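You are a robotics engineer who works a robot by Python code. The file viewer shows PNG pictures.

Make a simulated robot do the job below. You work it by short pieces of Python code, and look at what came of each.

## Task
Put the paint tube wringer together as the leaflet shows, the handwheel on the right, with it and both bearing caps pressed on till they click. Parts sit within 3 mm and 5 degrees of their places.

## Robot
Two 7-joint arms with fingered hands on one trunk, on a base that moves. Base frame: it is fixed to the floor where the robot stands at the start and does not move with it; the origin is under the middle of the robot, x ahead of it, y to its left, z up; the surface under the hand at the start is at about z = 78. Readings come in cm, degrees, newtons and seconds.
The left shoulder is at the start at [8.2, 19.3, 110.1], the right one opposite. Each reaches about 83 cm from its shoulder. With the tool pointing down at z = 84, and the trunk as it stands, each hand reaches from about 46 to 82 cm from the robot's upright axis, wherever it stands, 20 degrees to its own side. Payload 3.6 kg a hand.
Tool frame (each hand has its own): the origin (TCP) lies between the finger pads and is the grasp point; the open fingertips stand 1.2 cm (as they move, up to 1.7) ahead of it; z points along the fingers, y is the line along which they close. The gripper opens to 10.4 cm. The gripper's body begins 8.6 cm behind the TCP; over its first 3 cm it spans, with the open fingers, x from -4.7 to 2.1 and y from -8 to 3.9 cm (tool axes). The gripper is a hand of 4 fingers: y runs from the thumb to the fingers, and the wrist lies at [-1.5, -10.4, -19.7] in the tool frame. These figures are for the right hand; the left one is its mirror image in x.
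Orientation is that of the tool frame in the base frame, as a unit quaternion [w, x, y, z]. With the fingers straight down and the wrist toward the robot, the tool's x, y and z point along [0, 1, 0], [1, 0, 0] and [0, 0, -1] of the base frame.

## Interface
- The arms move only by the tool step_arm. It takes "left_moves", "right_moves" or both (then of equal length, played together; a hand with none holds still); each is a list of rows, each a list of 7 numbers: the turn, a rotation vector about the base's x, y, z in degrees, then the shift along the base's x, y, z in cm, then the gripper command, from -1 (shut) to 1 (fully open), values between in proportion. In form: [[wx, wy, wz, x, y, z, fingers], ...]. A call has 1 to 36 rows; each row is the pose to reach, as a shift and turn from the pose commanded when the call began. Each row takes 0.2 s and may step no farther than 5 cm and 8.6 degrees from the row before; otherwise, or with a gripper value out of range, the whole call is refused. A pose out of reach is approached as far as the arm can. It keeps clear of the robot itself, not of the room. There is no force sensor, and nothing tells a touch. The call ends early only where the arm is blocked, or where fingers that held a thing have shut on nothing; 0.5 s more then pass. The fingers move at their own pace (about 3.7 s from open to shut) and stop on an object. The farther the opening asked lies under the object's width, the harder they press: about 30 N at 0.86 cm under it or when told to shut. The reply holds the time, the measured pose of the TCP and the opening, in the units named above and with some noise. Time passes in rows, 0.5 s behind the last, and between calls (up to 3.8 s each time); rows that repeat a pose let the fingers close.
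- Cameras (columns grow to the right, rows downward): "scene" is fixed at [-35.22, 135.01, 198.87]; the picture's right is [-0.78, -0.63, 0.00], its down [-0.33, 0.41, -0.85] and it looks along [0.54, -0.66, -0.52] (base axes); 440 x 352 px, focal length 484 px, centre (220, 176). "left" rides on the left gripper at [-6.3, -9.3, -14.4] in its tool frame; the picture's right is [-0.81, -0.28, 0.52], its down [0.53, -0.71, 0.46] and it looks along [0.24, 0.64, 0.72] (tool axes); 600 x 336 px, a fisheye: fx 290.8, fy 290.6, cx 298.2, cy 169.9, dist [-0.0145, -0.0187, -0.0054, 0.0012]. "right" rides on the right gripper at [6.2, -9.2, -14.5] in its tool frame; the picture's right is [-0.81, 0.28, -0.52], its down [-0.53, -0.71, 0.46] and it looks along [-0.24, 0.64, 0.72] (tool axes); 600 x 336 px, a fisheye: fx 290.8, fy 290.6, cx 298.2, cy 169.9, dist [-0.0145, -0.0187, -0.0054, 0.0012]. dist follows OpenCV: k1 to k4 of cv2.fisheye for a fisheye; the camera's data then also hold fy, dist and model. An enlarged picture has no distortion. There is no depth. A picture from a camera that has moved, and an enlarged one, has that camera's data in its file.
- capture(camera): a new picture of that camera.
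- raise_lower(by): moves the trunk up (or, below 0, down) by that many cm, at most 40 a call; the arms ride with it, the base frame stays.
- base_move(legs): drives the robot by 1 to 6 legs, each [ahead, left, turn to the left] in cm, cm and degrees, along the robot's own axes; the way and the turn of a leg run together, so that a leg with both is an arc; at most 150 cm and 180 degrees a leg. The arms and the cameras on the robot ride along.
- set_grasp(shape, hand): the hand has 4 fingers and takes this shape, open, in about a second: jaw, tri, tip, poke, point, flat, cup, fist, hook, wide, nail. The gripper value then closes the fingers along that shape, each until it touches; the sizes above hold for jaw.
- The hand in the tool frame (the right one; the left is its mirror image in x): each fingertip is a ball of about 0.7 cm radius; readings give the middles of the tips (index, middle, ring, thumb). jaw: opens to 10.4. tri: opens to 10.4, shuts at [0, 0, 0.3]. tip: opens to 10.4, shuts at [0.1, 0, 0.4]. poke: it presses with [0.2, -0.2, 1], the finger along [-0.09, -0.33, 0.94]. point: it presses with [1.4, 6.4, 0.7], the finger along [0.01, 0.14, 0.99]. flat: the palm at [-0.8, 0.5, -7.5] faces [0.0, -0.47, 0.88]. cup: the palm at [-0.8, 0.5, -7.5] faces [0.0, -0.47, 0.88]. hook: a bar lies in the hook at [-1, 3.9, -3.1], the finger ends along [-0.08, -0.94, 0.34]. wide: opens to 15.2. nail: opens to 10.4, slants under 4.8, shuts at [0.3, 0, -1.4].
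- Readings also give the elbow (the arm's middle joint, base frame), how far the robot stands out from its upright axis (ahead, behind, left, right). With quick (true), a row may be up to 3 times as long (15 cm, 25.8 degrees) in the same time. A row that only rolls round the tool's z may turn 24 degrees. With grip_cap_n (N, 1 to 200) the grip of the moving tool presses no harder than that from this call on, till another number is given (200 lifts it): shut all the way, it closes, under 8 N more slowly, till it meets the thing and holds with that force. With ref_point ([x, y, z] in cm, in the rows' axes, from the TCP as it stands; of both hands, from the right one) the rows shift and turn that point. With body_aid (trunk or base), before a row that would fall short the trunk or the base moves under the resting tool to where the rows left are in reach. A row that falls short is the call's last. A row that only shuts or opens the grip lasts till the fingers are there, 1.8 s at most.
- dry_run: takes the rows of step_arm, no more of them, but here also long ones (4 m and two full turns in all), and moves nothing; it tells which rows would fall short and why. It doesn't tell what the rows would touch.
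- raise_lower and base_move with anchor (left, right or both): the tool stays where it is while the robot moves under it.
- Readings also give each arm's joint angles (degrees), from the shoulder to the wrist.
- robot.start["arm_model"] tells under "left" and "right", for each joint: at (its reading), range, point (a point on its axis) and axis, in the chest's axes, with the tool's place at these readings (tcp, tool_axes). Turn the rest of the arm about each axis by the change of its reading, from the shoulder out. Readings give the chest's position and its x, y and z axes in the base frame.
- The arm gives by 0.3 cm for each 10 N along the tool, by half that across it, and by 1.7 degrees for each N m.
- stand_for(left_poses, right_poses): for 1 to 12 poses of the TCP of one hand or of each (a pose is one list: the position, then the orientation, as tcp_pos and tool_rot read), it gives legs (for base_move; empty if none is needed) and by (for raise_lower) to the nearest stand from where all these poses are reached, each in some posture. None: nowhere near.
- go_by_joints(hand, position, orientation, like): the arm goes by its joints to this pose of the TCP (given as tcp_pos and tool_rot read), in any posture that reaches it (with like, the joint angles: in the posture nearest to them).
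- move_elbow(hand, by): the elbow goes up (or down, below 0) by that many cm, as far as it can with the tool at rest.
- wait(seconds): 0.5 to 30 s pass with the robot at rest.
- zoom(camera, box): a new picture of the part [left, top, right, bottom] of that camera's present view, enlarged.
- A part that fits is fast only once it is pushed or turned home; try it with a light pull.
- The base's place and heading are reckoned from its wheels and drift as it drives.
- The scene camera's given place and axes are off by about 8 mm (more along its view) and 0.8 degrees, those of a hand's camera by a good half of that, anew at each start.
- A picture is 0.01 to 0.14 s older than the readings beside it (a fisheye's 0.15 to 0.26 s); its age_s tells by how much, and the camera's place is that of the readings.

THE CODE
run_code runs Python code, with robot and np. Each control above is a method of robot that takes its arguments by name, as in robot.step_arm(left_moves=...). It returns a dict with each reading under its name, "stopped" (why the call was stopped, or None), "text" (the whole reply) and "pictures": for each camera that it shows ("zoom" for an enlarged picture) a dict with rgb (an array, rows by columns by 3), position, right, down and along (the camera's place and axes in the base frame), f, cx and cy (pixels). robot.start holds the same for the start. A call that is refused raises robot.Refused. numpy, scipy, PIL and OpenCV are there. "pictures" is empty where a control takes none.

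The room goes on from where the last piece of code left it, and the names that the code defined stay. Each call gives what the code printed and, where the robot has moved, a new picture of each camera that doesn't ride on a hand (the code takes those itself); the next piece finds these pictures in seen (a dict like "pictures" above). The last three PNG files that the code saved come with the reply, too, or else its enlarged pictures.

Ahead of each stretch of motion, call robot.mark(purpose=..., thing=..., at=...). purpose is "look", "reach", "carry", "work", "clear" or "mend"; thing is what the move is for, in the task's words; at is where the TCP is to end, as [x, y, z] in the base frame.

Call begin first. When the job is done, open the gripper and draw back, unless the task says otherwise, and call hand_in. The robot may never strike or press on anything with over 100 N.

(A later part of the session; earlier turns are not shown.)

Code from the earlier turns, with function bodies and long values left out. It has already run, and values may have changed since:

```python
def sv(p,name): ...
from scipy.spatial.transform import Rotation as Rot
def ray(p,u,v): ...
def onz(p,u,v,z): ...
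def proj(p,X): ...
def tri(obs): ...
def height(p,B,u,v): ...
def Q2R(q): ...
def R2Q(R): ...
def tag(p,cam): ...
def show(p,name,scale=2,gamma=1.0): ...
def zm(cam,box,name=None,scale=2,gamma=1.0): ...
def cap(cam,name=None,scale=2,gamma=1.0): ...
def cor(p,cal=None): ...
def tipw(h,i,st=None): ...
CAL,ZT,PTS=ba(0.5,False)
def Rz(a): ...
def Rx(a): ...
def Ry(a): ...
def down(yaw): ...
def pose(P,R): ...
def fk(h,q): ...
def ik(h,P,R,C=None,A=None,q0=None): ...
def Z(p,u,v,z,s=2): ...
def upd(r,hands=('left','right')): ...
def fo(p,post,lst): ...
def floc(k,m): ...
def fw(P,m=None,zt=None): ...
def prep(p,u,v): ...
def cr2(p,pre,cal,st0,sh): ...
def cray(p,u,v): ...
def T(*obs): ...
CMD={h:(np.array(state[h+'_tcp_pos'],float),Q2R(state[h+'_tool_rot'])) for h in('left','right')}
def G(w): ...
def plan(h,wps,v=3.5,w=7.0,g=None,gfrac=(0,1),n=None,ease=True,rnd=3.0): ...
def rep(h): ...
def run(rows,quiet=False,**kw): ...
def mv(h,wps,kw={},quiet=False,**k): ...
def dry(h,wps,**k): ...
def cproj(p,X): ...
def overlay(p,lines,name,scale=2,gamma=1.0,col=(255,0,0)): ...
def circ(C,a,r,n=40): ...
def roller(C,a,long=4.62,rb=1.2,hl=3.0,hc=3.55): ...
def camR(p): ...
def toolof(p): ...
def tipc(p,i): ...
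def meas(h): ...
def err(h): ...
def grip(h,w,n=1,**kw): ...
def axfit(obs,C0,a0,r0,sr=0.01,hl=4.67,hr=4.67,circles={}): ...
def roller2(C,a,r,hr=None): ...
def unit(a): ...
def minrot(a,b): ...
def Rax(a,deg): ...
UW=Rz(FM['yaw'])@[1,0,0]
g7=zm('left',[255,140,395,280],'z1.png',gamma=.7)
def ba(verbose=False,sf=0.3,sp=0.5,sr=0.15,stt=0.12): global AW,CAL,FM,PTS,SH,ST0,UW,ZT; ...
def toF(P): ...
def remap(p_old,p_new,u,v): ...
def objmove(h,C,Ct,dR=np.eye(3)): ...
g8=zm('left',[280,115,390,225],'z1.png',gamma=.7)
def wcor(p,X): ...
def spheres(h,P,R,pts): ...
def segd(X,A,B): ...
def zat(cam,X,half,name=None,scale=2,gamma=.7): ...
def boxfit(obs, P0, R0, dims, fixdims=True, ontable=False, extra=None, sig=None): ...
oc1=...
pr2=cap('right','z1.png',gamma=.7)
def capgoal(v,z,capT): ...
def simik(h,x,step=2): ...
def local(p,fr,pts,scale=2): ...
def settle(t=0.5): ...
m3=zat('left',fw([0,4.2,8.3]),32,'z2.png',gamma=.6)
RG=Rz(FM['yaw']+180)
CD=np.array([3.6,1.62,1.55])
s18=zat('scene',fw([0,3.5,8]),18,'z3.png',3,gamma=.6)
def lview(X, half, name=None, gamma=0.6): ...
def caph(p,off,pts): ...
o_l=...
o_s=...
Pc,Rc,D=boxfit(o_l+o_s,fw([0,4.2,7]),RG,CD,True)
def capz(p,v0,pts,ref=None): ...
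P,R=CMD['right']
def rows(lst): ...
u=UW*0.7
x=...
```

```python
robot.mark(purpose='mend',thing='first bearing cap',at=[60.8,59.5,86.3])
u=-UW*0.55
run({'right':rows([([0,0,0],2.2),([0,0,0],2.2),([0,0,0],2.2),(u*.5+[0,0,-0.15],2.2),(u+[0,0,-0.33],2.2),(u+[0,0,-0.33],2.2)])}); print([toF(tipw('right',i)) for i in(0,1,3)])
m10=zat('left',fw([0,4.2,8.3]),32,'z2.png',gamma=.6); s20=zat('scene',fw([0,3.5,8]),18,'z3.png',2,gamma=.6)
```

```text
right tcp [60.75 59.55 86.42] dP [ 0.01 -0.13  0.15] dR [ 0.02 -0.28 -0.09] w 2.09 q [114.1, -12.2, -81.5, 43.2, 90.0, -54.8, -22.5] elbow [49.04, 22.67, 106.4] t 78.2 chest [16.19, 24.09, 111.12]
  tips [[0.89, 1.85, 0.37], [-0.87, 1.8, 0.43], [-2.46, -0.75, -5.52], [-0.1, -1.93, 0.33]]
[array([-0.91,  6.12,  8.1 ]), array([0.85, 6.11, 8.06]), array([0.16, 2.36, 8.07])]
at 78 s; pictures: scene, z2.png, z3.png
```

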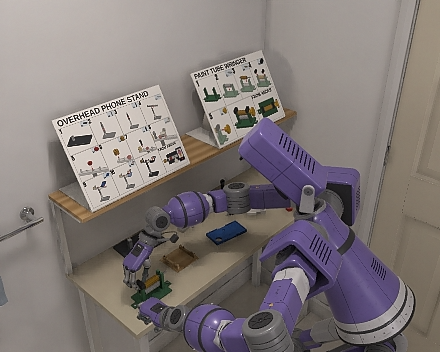

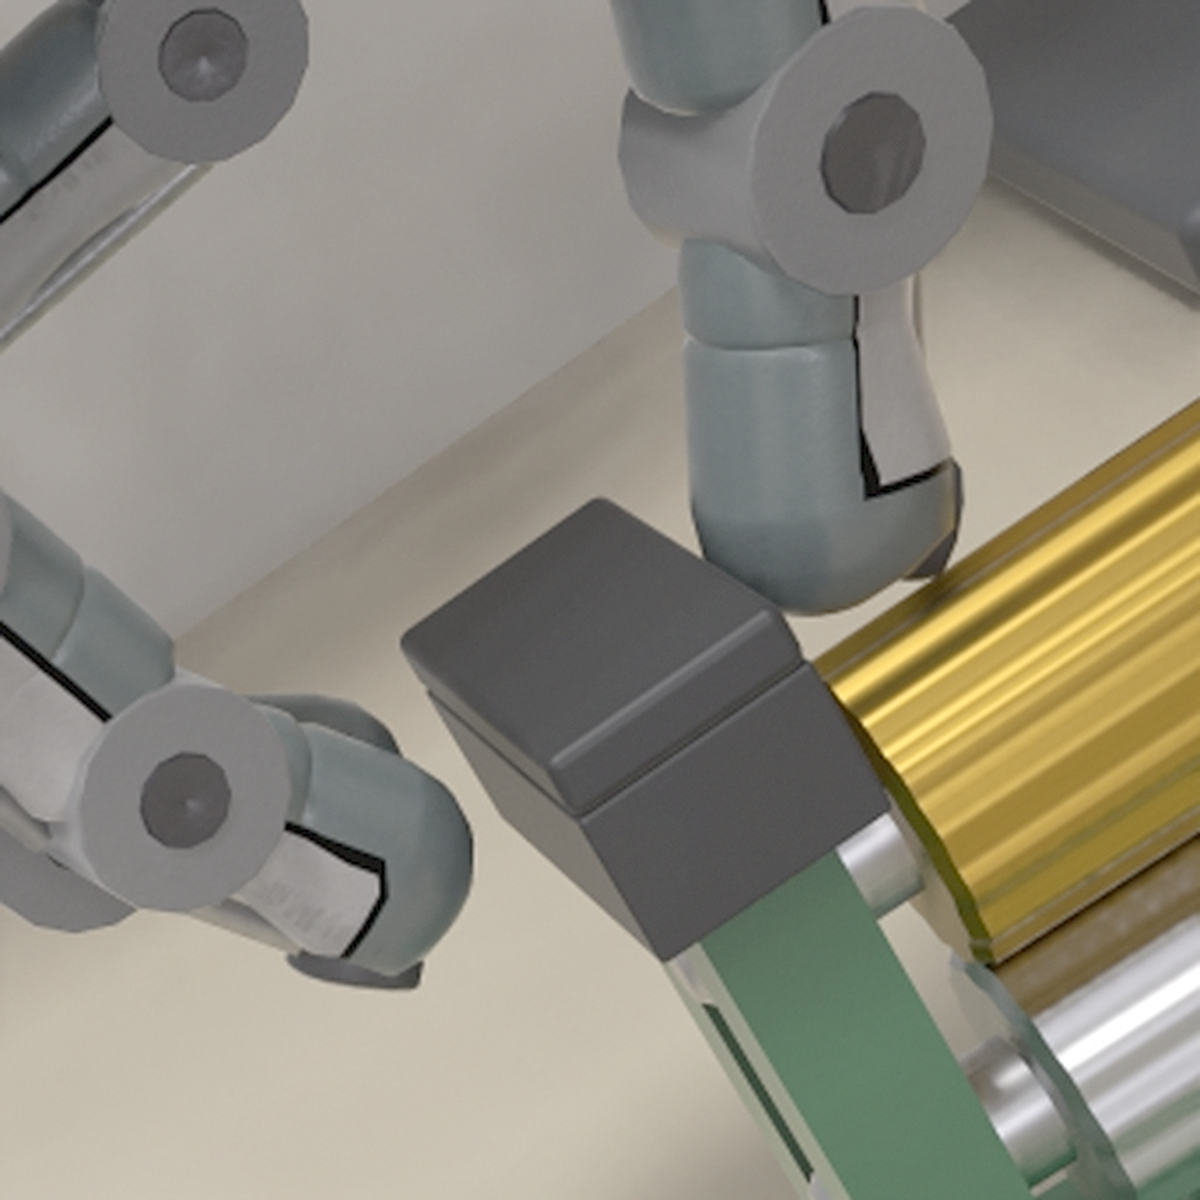

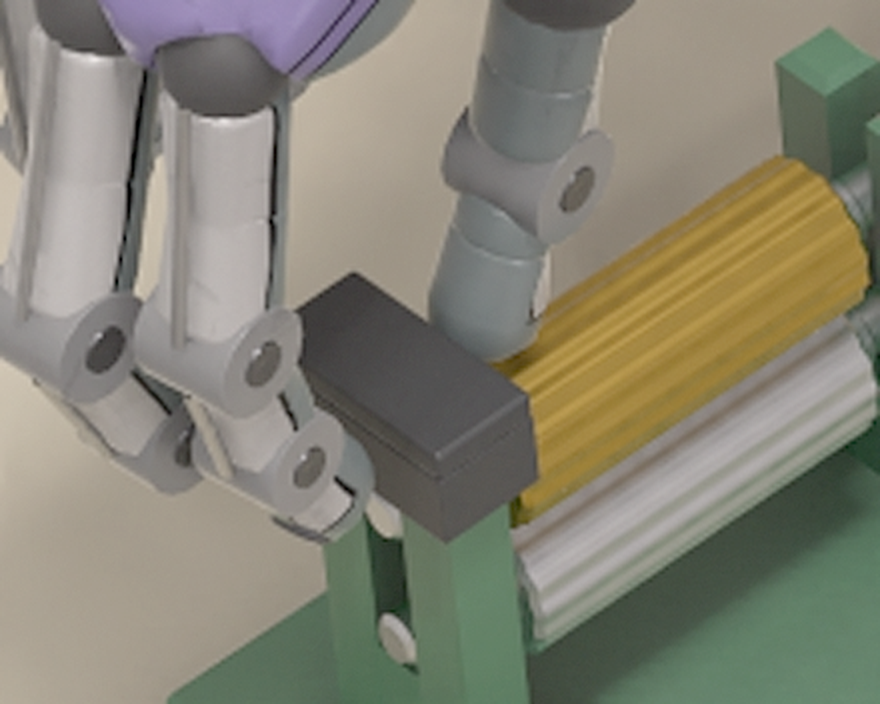

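```python
for a,b in[((694,857),(875,433)),((811,771),(960,378)),((729,630),(903,280))]: print('post top',toF(T((g8,*a),(g7,*b),(m3,*{694:(597,797),811:(698,728),729:(664,700)}[a[0]]))[0]))
u=UW*0.62
run({'right':rows([(u*.6+[0,0,-0.02],2.2),(u+[0,0,-0.2],2.2)])},quiet=True); grip('right',0,1); print([toF(tipw('right',i)) for i in(0,1,3)])
zg=CMD['right'][0][2]
run({'right':rows([([0,0,z],0) for z in(.2,.45,.7,.95,1.15)])},quiet=True); settle(); rep('right')
m10=zat('left',fw([0,4.2,8.3]),32,'z2.png',gamma=.6); s20=zat('scene',fw([0,3.5,8]),18,'z3.png',3,gamma=.6)
```

```text
post top [0.58 0.17 4.23]
post top [ 0.56 -0.79  4.36]
post top [ 1.62 -0.76  4.23]
right tcp [61.36 59.65 86.33] dP [-0.    0.    0.26] dR [-0.21 -0.16  0.02] w 1.2 q [114.0, -13.6, -80.7, 39.5, 90.8, -55.2, -25.3] elbow [48.6, 23.42, 106.24] t 80.4 chest [16.18, 24.08, 111.12]
  tips [[0.91, 1.11, 0.45], [-0.9, 1.12, 0.41], [-2.57, -0.7, -6.06], [-0.08, -1.68, 0.34]]
[array([-0.31,  5.51,  7.91]), array([1.5 , 5.56, 7.97]), array([0.74, 2.74, 7.98])]
right tcp [61.43 59.67 87.18] dP [ 0.07  0.02 -0.04] dR [-0.09 -0.16 -0.21] w 1.18 q [114.7, -13.0, -80.3, 40.7, 90.6, -55.8, -24.3] elbow [48.68, 23.33, 106.34] t 82.4 chest [16.21, 24.12, 111.12]
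  tips [[0.91, 1.11, 0.45], [-0.84, 1.17, 0.46], [-2.45, -0.49, -6.47], [0.07, -1.71, 0.33]]
at 82 s; pictures: scene, z2.png, z3.png
```

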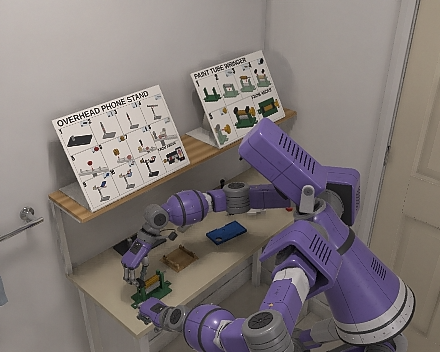

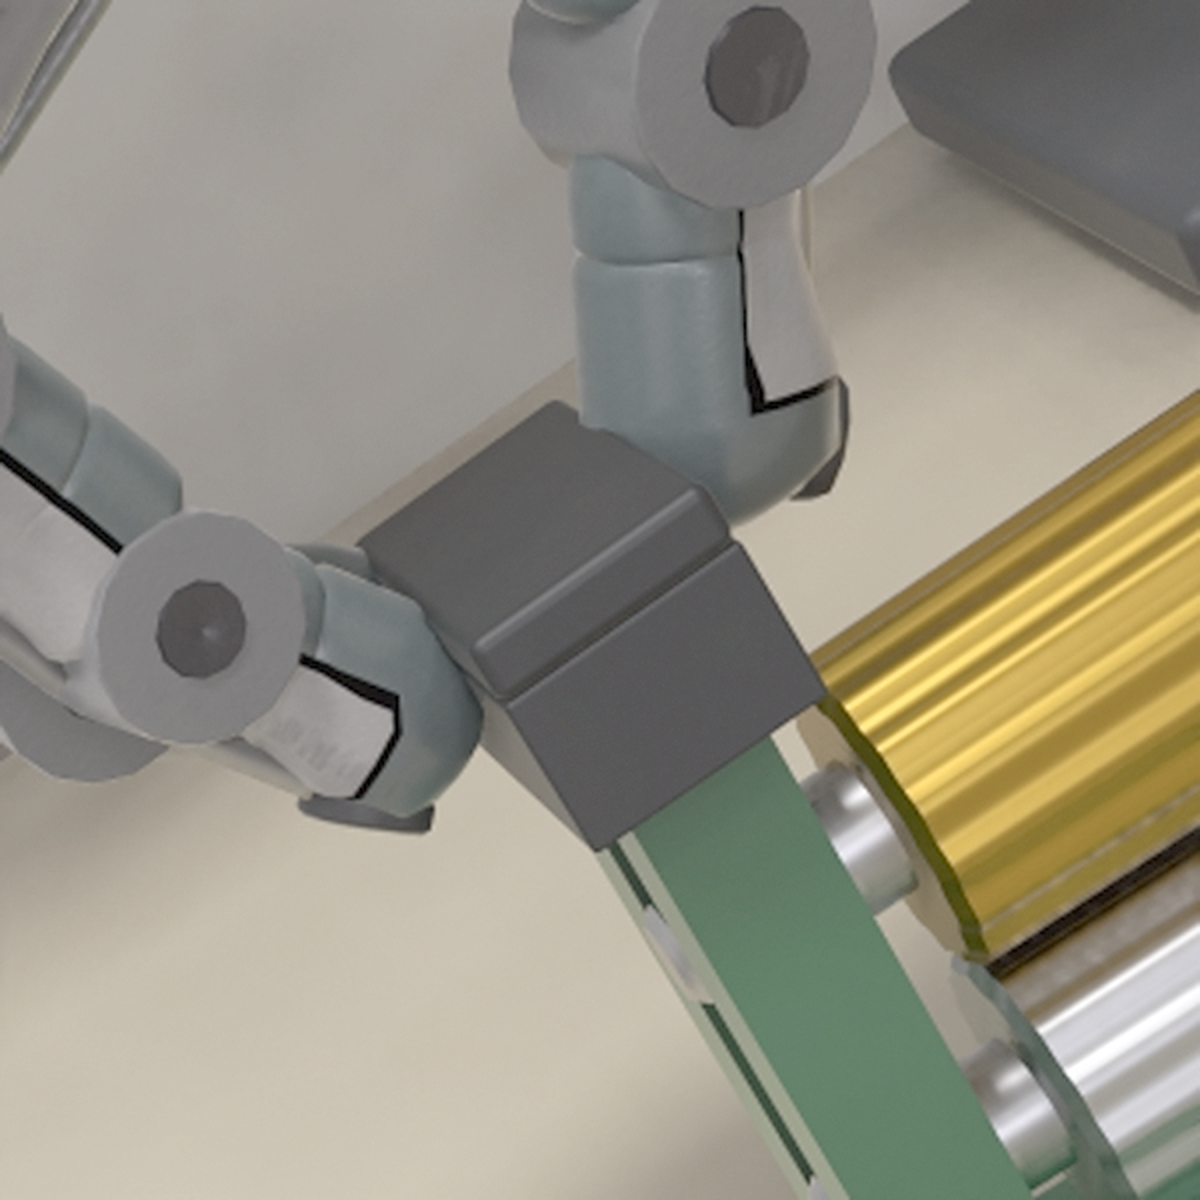

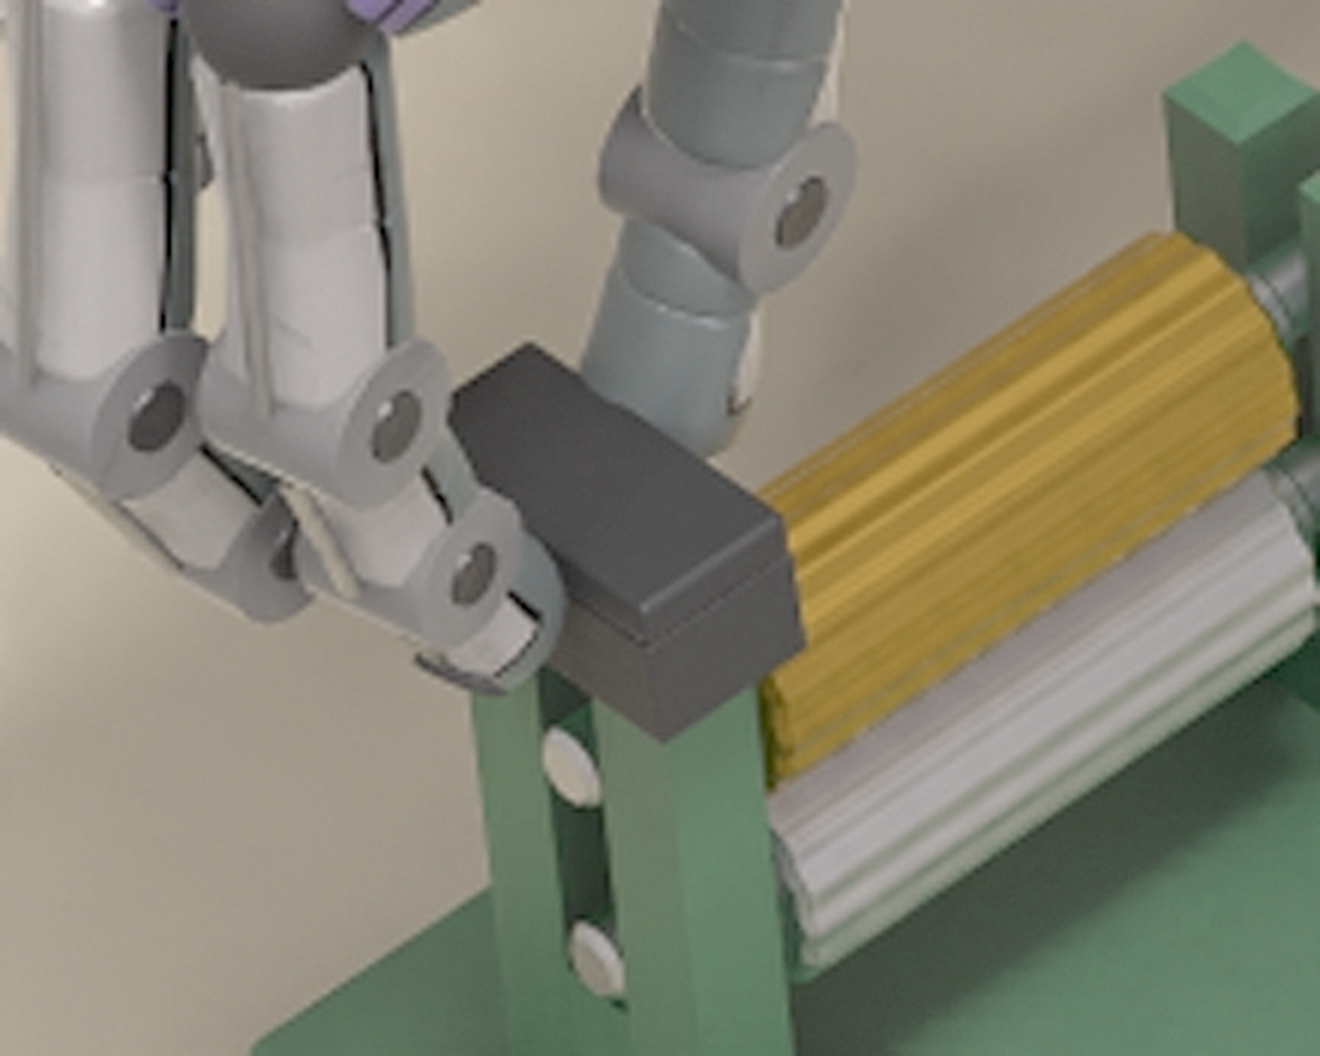

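```python
run({'right':rows([([0,0,z],0) for z in(.3,.3,.1,-.15,-.4,-.65,-.85)])})
m10=zat('left',fw([0,4.2,8.3]),32,'z2.png',gamma=.6); s20=zat('scene',fw([0,3.5,8]),18,'z3.png',2,gamma=.6)
```

```text
right tcp [61.42 59.63 86.3 ] dP [ 0.06 -0.02 -0.07] dR [-0.09 -0.16 -0.21] w 1.23 q [113.8, -13.3, -80.2, 40.1, 90.2, -55.3, -25.0] elbow [48.84, 23.18, 105.88] t 84.0 chest [16.2, 24.12, 111.12]
  tips [[0.85, 1.08, 0.36], [-0.91, 1.1, 0.39], [-2.45, -0.49, -6.47], [0.07, -1.71, 0.33]]
at 84 s; pictures: scene, z2.png, z3.png
```

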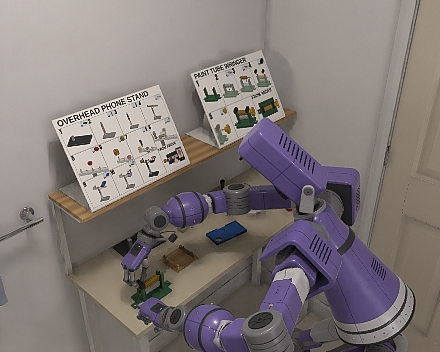

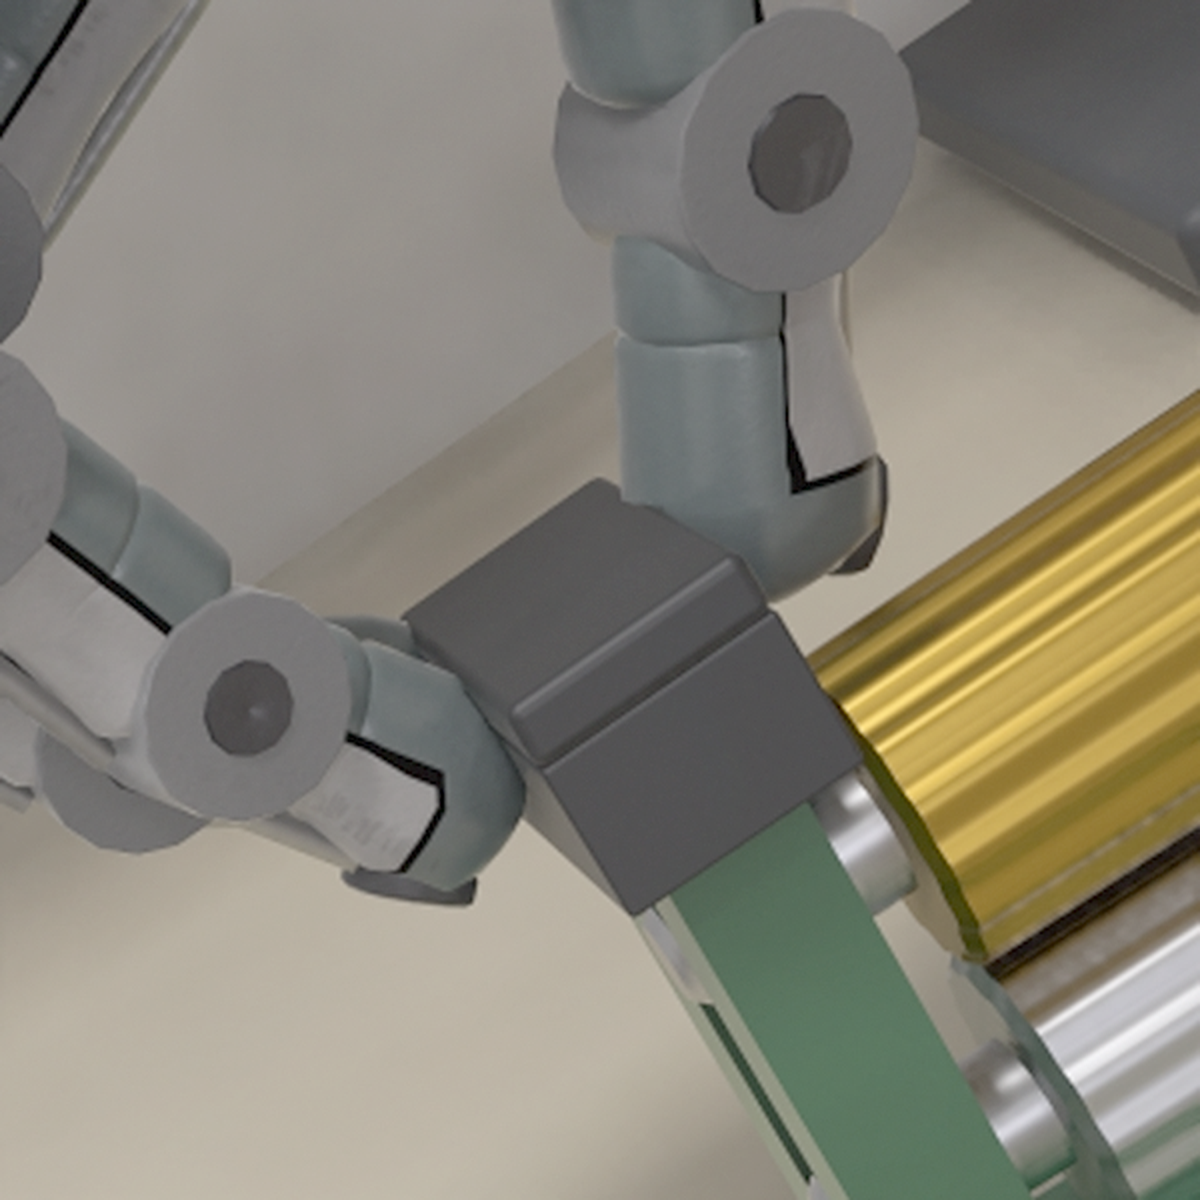

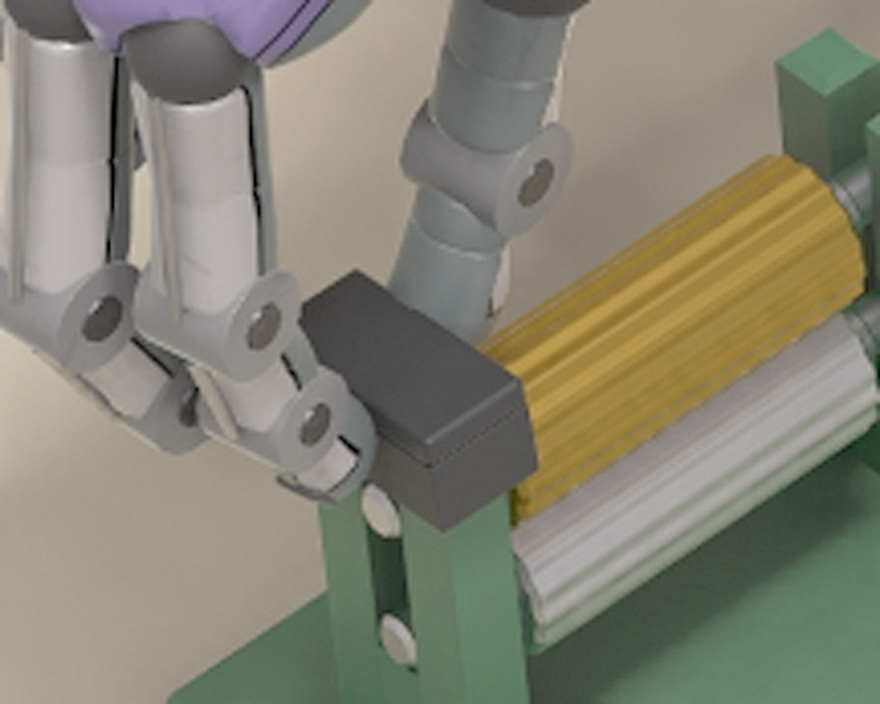

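```python
robot.mark(purpose='work',thing='first bearing cap',at=[60.7,59.5,87.5])
P,R=CMD['right']; d=np.array([60.62,59.70,0])-[P[0],P[1],0]; zu=88.15-P[2]
x=rows([([0,0,.05],2.3),([0,0,.1],2.3),([0,0,.2],2.3),(d*.2+[0,0,.6],2.3),(d*.6+[0,0,1.3],2.3),(d+[0,0,zu],2.3)])
run({'right':x},quiet=True)
mA=zat('left',fw([0,4.2,7.5]),26,gamma=.6)
run({'right':rows([([0,0,-0.02*i],0) for i in range(1,6)]+[([0,0,-z],0) for z in(.4,.7,1.0,1.3,1.6,1.85,1.85)])},grip_cap_n=15)
mB=zat('left',fw([0,4.2,7.5]),26,gamma=.6)
run({'right':rows([([0,0,.7],0),([0,0,1.4],0.3),([0,0,1.7],1.0),([0,0,1.72],1.7)])})
mC=zat('left',fw([0,4.2,7.5]),26,gamma=.6)
for p,n in((mA,'z1.png'),(mB,'z2.png'),(mC,'z3.png')): show(p,n,2,.6)
```

```text
right tcp [60.6  59.64 87.41] dP [-0.02 -0.06  1.11] dR [-0.1  -0.28 -0.21] w 0.0 q [115.6, -12.2, -82.7, 43.2, 91.9, -54.8, -22.1] elbow [49.06, 22.56, 106.72] t 89.8 chest [16.04, 23.98, 111.17]
  tips [[0.82, -0.23, 0.32], [-1.03, 0.2, 0.17], [-2.49, -0.42, -6.45], [-0.2, -0.39, 0.21]]
right tcp [60.85 59.7  87.82] dP [ 0.23  0.   -0.2 ] dR [-0.09 -0.16 -0.21] w 1.78 q [116.1, -12.1, -82.1, 43.6, 91.7, -55.5, -21.7] elbow [48.86, 22.81, 107.28] t 91.5 chest [16.34, 24.12, 111.31]
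  tips [[0.86, 1.67, 0.43], [-0.91, 1.63, 0.44], [-2.48, -0.7, -5.52], [-0.15, -1.72, 0.32]]
at 92 s; pictures: scene, z1.png, z2.png, z3.png
```

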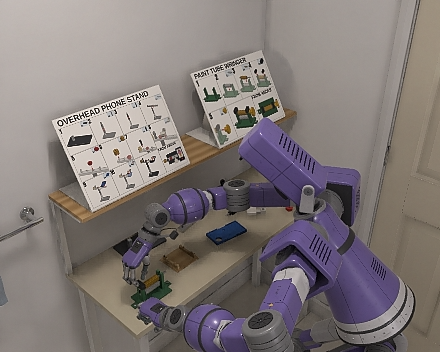

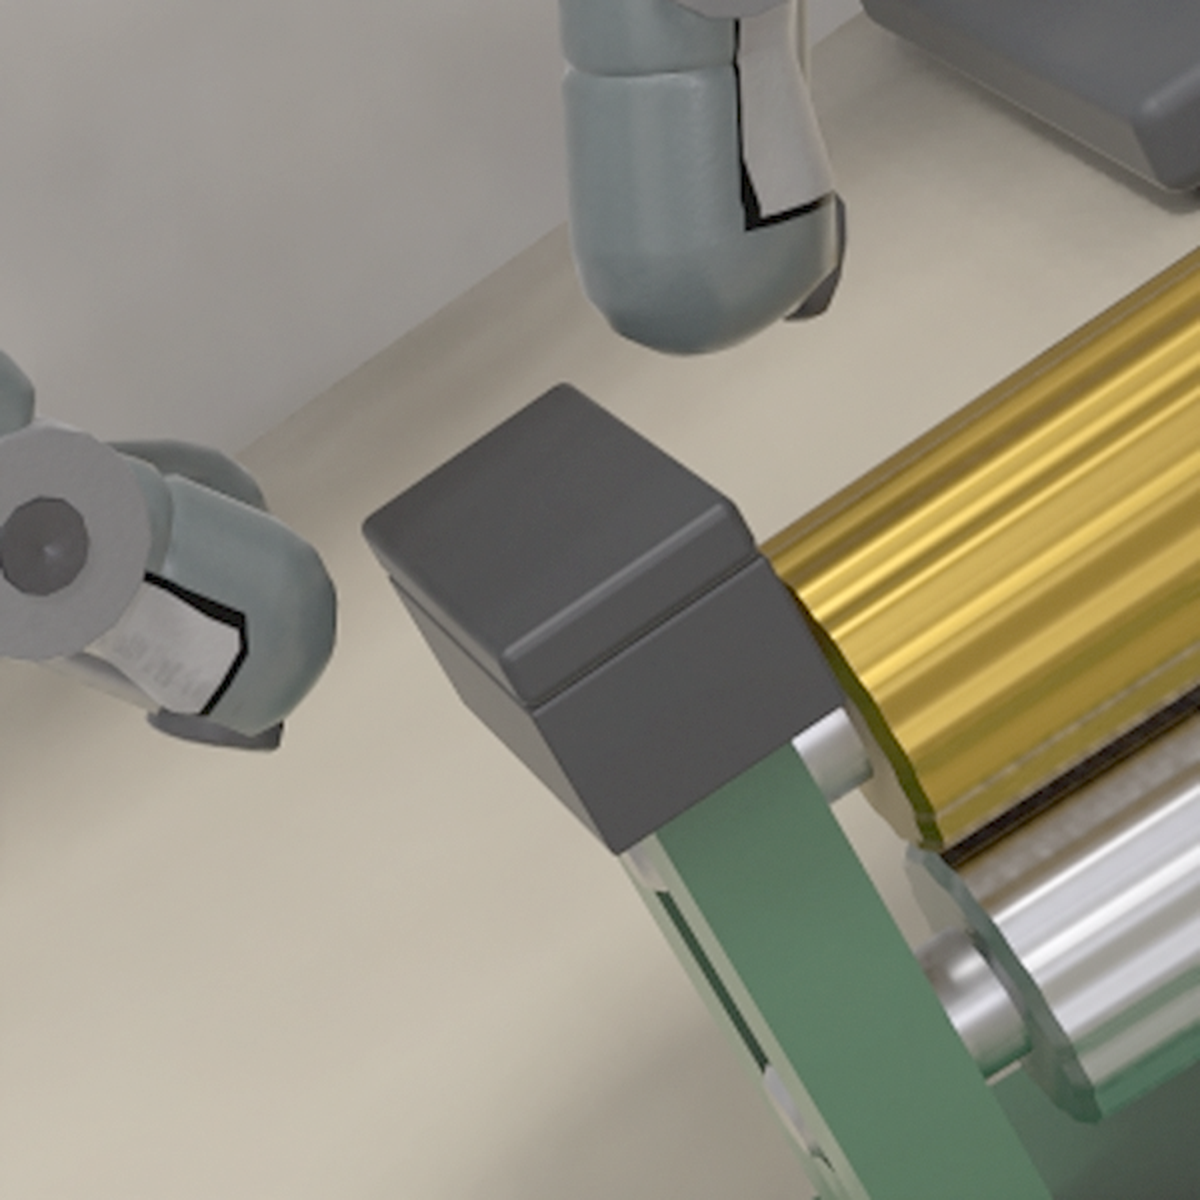

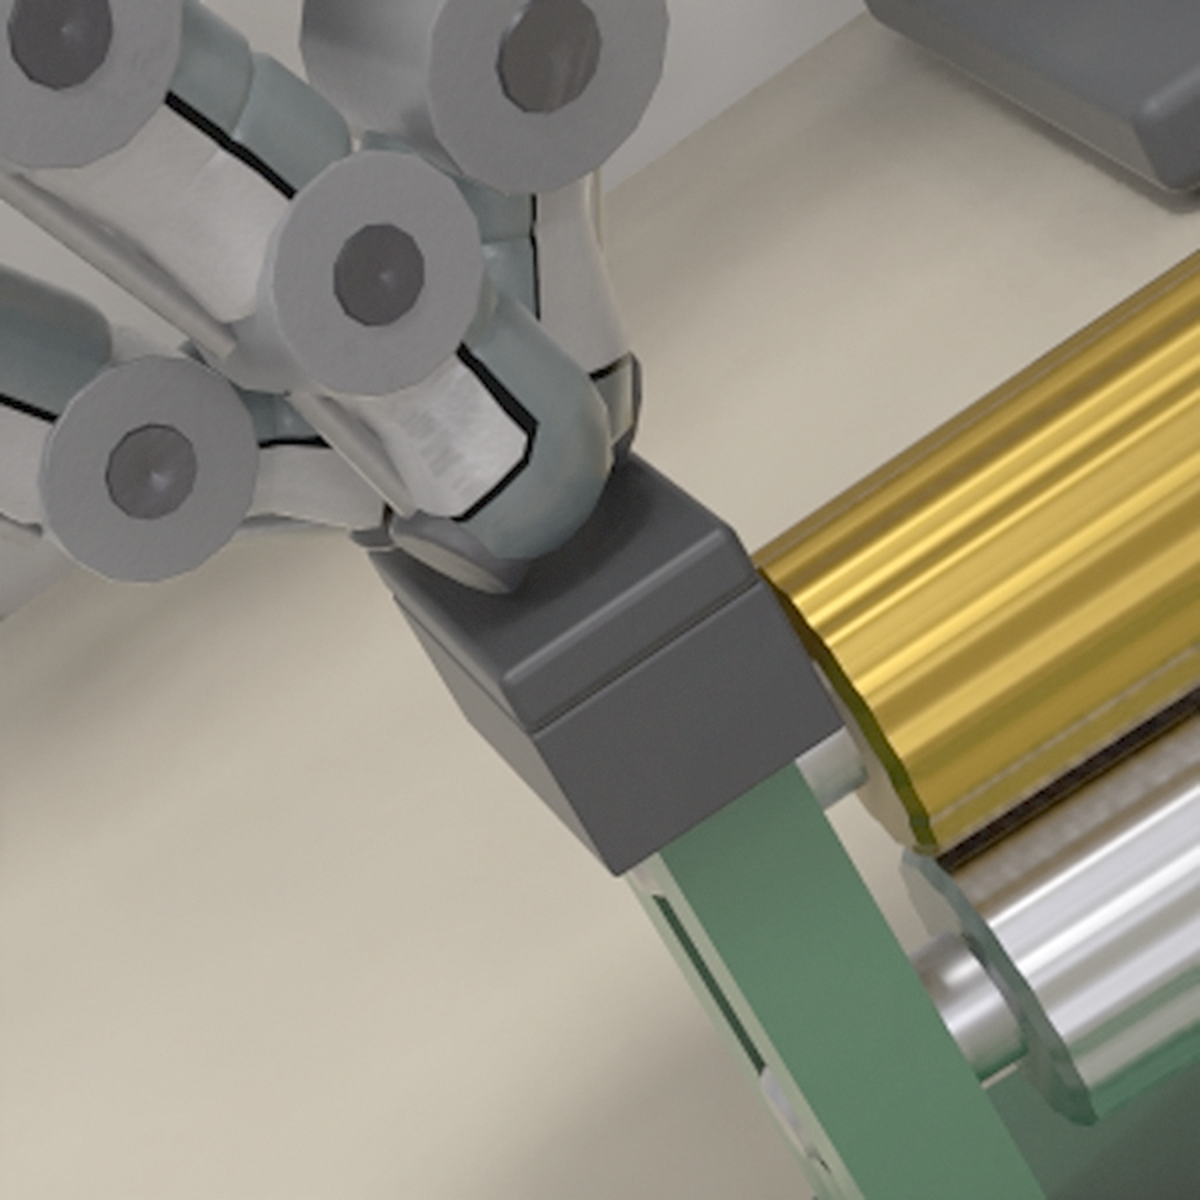

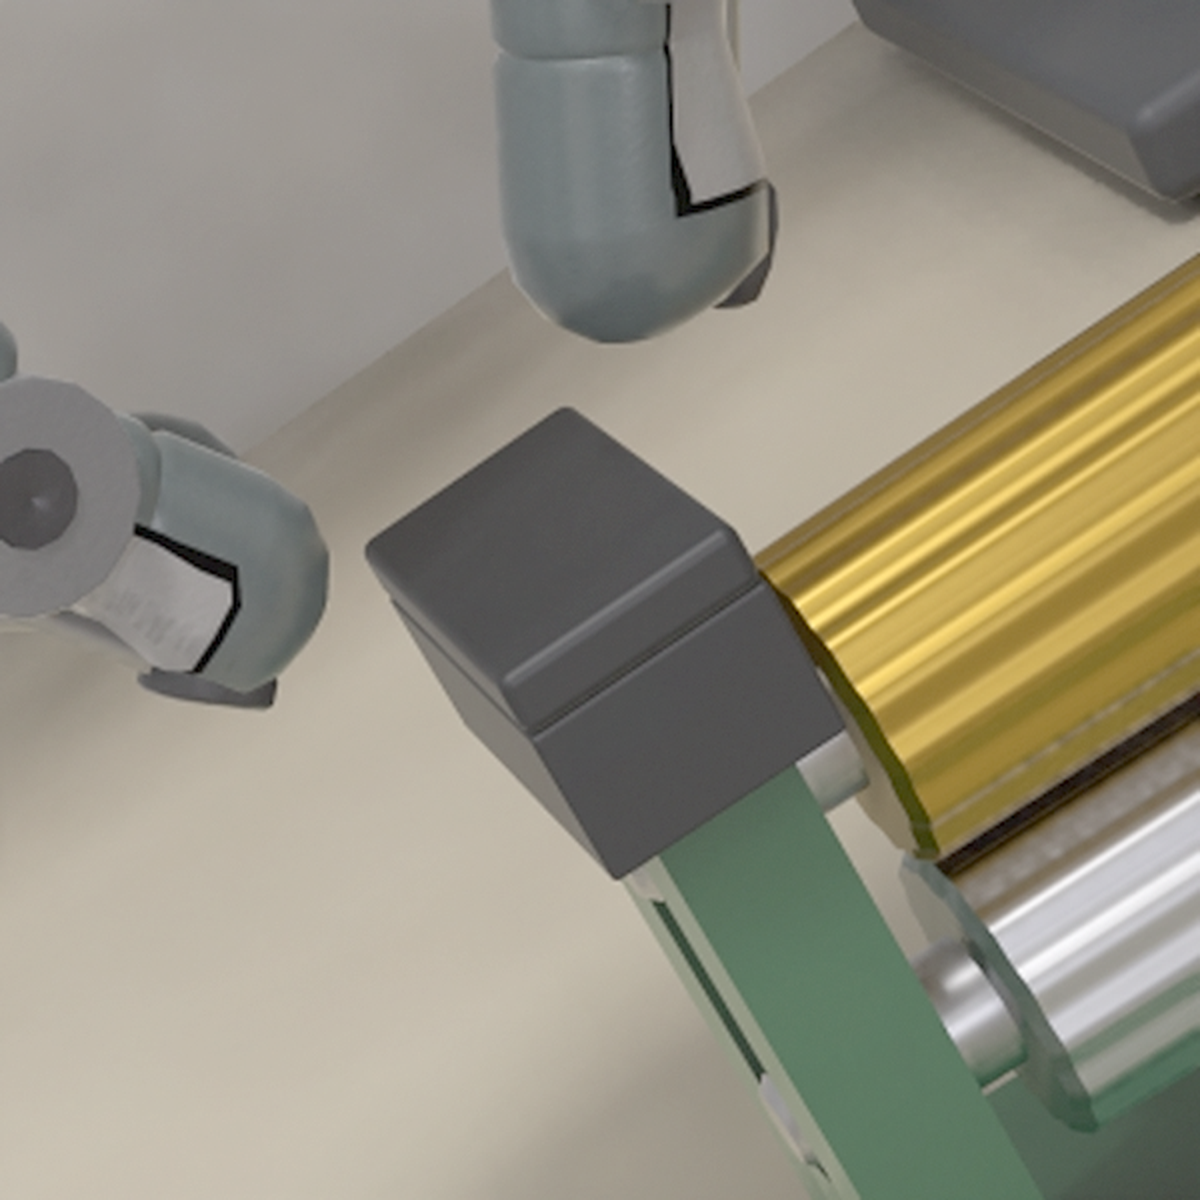

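```python
for a,b in[((694,857),(875,433)),((811,771),(960,378)),((729,630),(903,280))]:
    o,d=cray(g8,a[0]/2,a[1]/2); print([toF(o+d*(ZT+z-o[2])/d[2]) for z in(7.65,7.7,7.75)])
P,R=CMD['right']; d=np.array([61.38,59.68,0])-[P[0],P[1],0]; zl_=86.2-P[2]
run({'right':rows([(d*.5,2.4),(d,2.4),(d+[0,0,zl_*.35],2.4),(d+[0,0,zl_*.75],2.4),(d+[0,0,zl_],2.4)])},grip_cap_n=2,quiet=True)
grip('right',0,2); print([toF(tipw('right',i)) for i in(0,1,3)])
mA=zat('left',fw([0,4.2,7.5]),26,'z1.png',gamma=.6)
run({'right':rows([([0,0,.1],0),([0,0,.2],0),([0,0,.3],0),([0,0,.3],0)])})
mB=zat('left',fw([0,4.2,7.5]),26,'z2.png',gamma=.6)
```

```text
[array([-1.34, -3.84,  7.65]), array([-1.36, -3.86,  7.7 ]), array([-1.37, -3.88,  7.75])]
[array([-1.33, -4.54,  7.65]), array([-1.34, -4.56,  7.7 ]), array([-1.36, -4.58,  7.75])]
[array([-0.56, -4.54,  7.65]), array([-0.58, -4.56,  7.7 ]), array([-0.6 , -4.58,  7.75])]
right tcp [61.52 59.62 86.27] dP [ 0.14 -0.06  0.07] dR [-0.21 -0.28  0.02] w 1.2 q [114.2, -13.4, -81.4, 39.6, 91.6, -54.8, -25.4] elbow [48.95, 22.99, 106.12] t 94.1 chest [16.33, 24.1, 111.31]
  tips [[0.9, 1.18, 0.41], [-0.9, 1.22, 0.42], [-2.47, -0.62, -5.81], [-0.07, -1.69, 0.37]]
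[array([-0.14,  5.56,  7.89]), array([1.66, 5.64, 7.91]), array([0.9 , 2.71, 7.89])]
right tcp [61.64 59.52 86.29] dP [ 0.26 -0.16 -0.21] dR [-0.09 -0.05 -0.21] w 1.2 q [114.2, -13.2, -81.4, 39.9, 91.5, -54.9, -25.2] elbow [48.95, 22.99, 106.12] t 95.1 chest [16.35, 24.12, 111.31]
  tips [[0.93, 1.25, 0.38], [-0.9, 1.22, 0.42], [-2.54, -0.66, -5.85], [-0.03, -1.6, 0.35]]
at 95 s; pictures: scene, z1.png, z2.png
```

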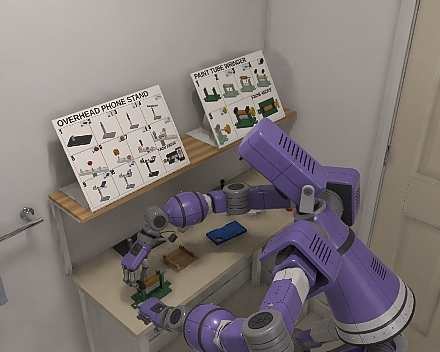

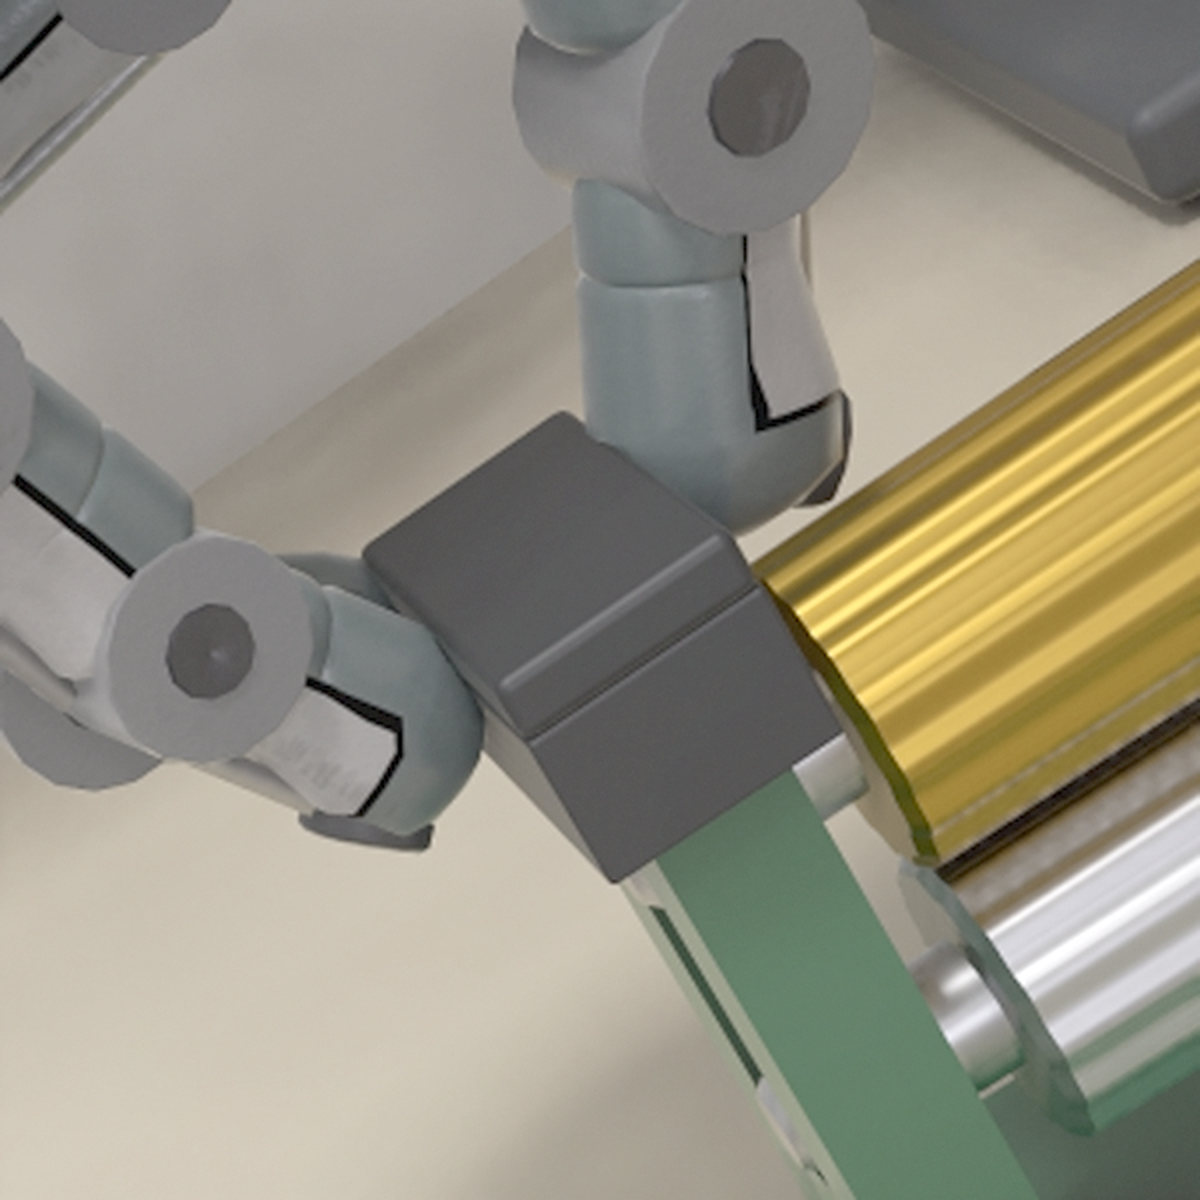

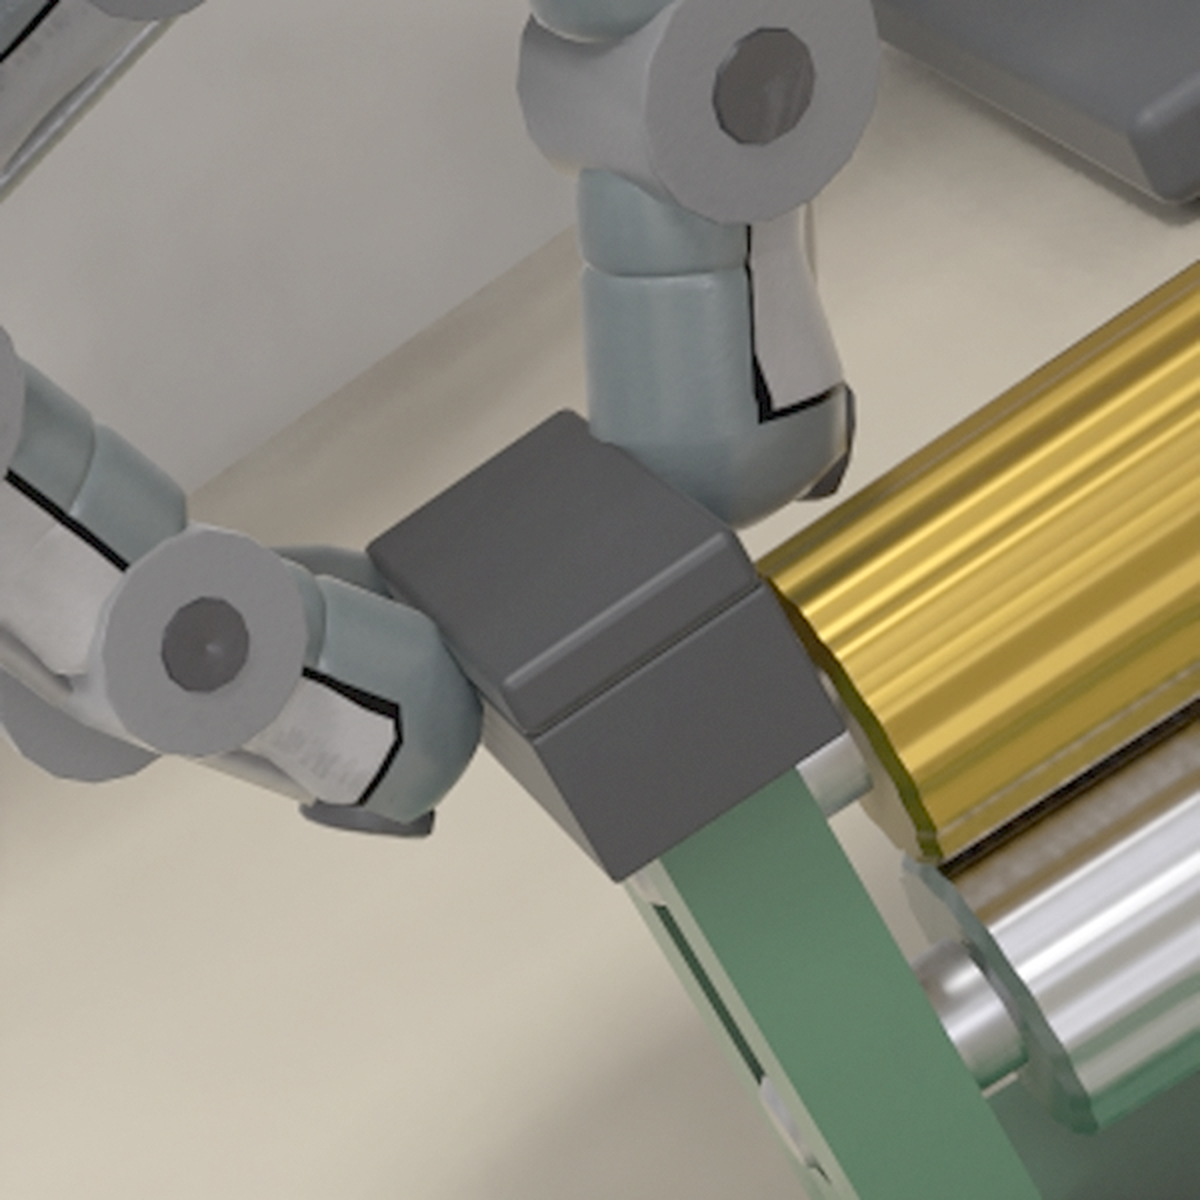

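```python
P1,R1,_=boxfit(oc1+[(pr2,(1,1,0),756,616),(pr2,(1,-1,1),797,602)],[71,-34,78],Rz(66),CD,True,True,sig={'left':0.1,'right':0.12})
P,R=CMD['right']; y1=np.degrees(np.arctan2(R1[1,0],R1[0,0]))-90
robot.mark(purpose='clear',thing='first bearing cap',at=(P+[0,0,4]).round(1).tolist())
grip('right',2.4,1,quiet=True)
robot.mark(purpose='reach',thing='second bearing cap',at=[round(P1[0],1),round(P1[1],1),79.3])
hv=np.array([P1[0],P1[1],83.5])
w=[(P+[0,-0.5,4.5],R),(hv+[-0.5,1,3.5],down(y1+2)),(hv,down(y1+2))]
x=plan('right',w,v=4.0,rnd=3,g=G(3.3),gfrac=(0,.3)); simik('right',x,4); dry('right',w,v=4.0,rnd=3)
```

```text
cost 6.9 P [ 71.1  -34.12  77.97] zyx [68.06  0.    0.  ] dims [3.6  1.62 1.55] sd [0.04 0.07 0.05] [0.06 0.06 0.5 ]
0 [61.4 59.5 87.8] 0.0 [116. -13. -81.  42.  92. -56. -24.] elb [ 49.  23. 107.] w [ 62.  49. 107.] [ 63.  52. 103.]
4 [62.6 46.9 90.5] 0.0 [119.  16. -85.  84.  79. -56.  10.] elb [ 54.   8. 108.] w [ 61.  36. 110.] [ 62.  39. 106.]
8 [64.2 31.1 89.8] 0.0 [118.  44. -85. 109.  69. -58.  30.] elb [ 52.  -7. 108.] w [ 59.  21. 109.] [ 61.  24. 105.]
12 [65.8 15.3 89.1] 0.0 [116.  69. -85. 120.  66. -58.  35.] elb [ 44. -17. 109.] w [ 58.   8. 109.] [ 61.  10. 104.]
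16 [67.3 -0.6 88.4] 0.0 [114.  88. -86. 116.  69. -53.  32.] elb [ 35. -23. 110.] w [ 58.  -5. 108.] [ 61.  -4. 104.]
20 [ 68.9 -16.4  87.7] 0.0 [113.  97. -87. 101.  75. -49.  26.] elb [ 30. -24. 110.] w [ 58. -18. 107.] [ 62. -18. 103.]
24 [ 70.5 -32.2  86.7] 0.0 [113.  93. -88.  72.  83. -46.  17.] elb [ 32. -24. 110.] w [ 60. -30. 106.] [ 63. -31. 102.]
26 [ 71.1 -34.1  83.5] 0.0 [110.  90. -92.  64.  89. -40.  12.] elb [ 34. -23. 109.] w [ 61. -32. 103.] [ 64. -33.  99.]
27 every row is in reach
right fingertips at the last pose, as now bent (base frame): [[73.2, -34.0, 83.0], [72.6, -35.7, 83.0], [69.6, -36.3, 89.0], [69.2, -33.5, 83.1]]
at 96 s; pictures: scene
```

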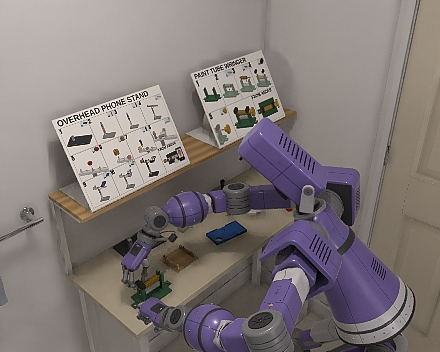

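```python
run({'right':x},quiet=True); settle(); rep('right')
pr3=cap('right','z1.png',gamma=.7); q7=zm('right',[180,170,346,336],'z2.png',gamma=.6); s21=zat('scene',[67,-33,81],22,'z3.png',3)
```

```text
right tcp [ 70.9  -34.12  83.43] dP [-0.2  -0.   -0.07] dR [-0.03 -0.16  0.15] w 3.16 q [110.9, 89.9, -93.3, 64.0, 89.1, -39.9, 12.3] elbow [33.56, -23.14, 109.23] t 102.7 chest [16.33, 24.12, 111.36]
  tips [[0.96, 2.22, 0.39], [-0.86, 2.32, 0.39], [-2.5, -0.81, -5.58], [0.02, -2.46, 0.3]]
at 103 s; pictures: scene, z1.png, z2.png, z3.png
```

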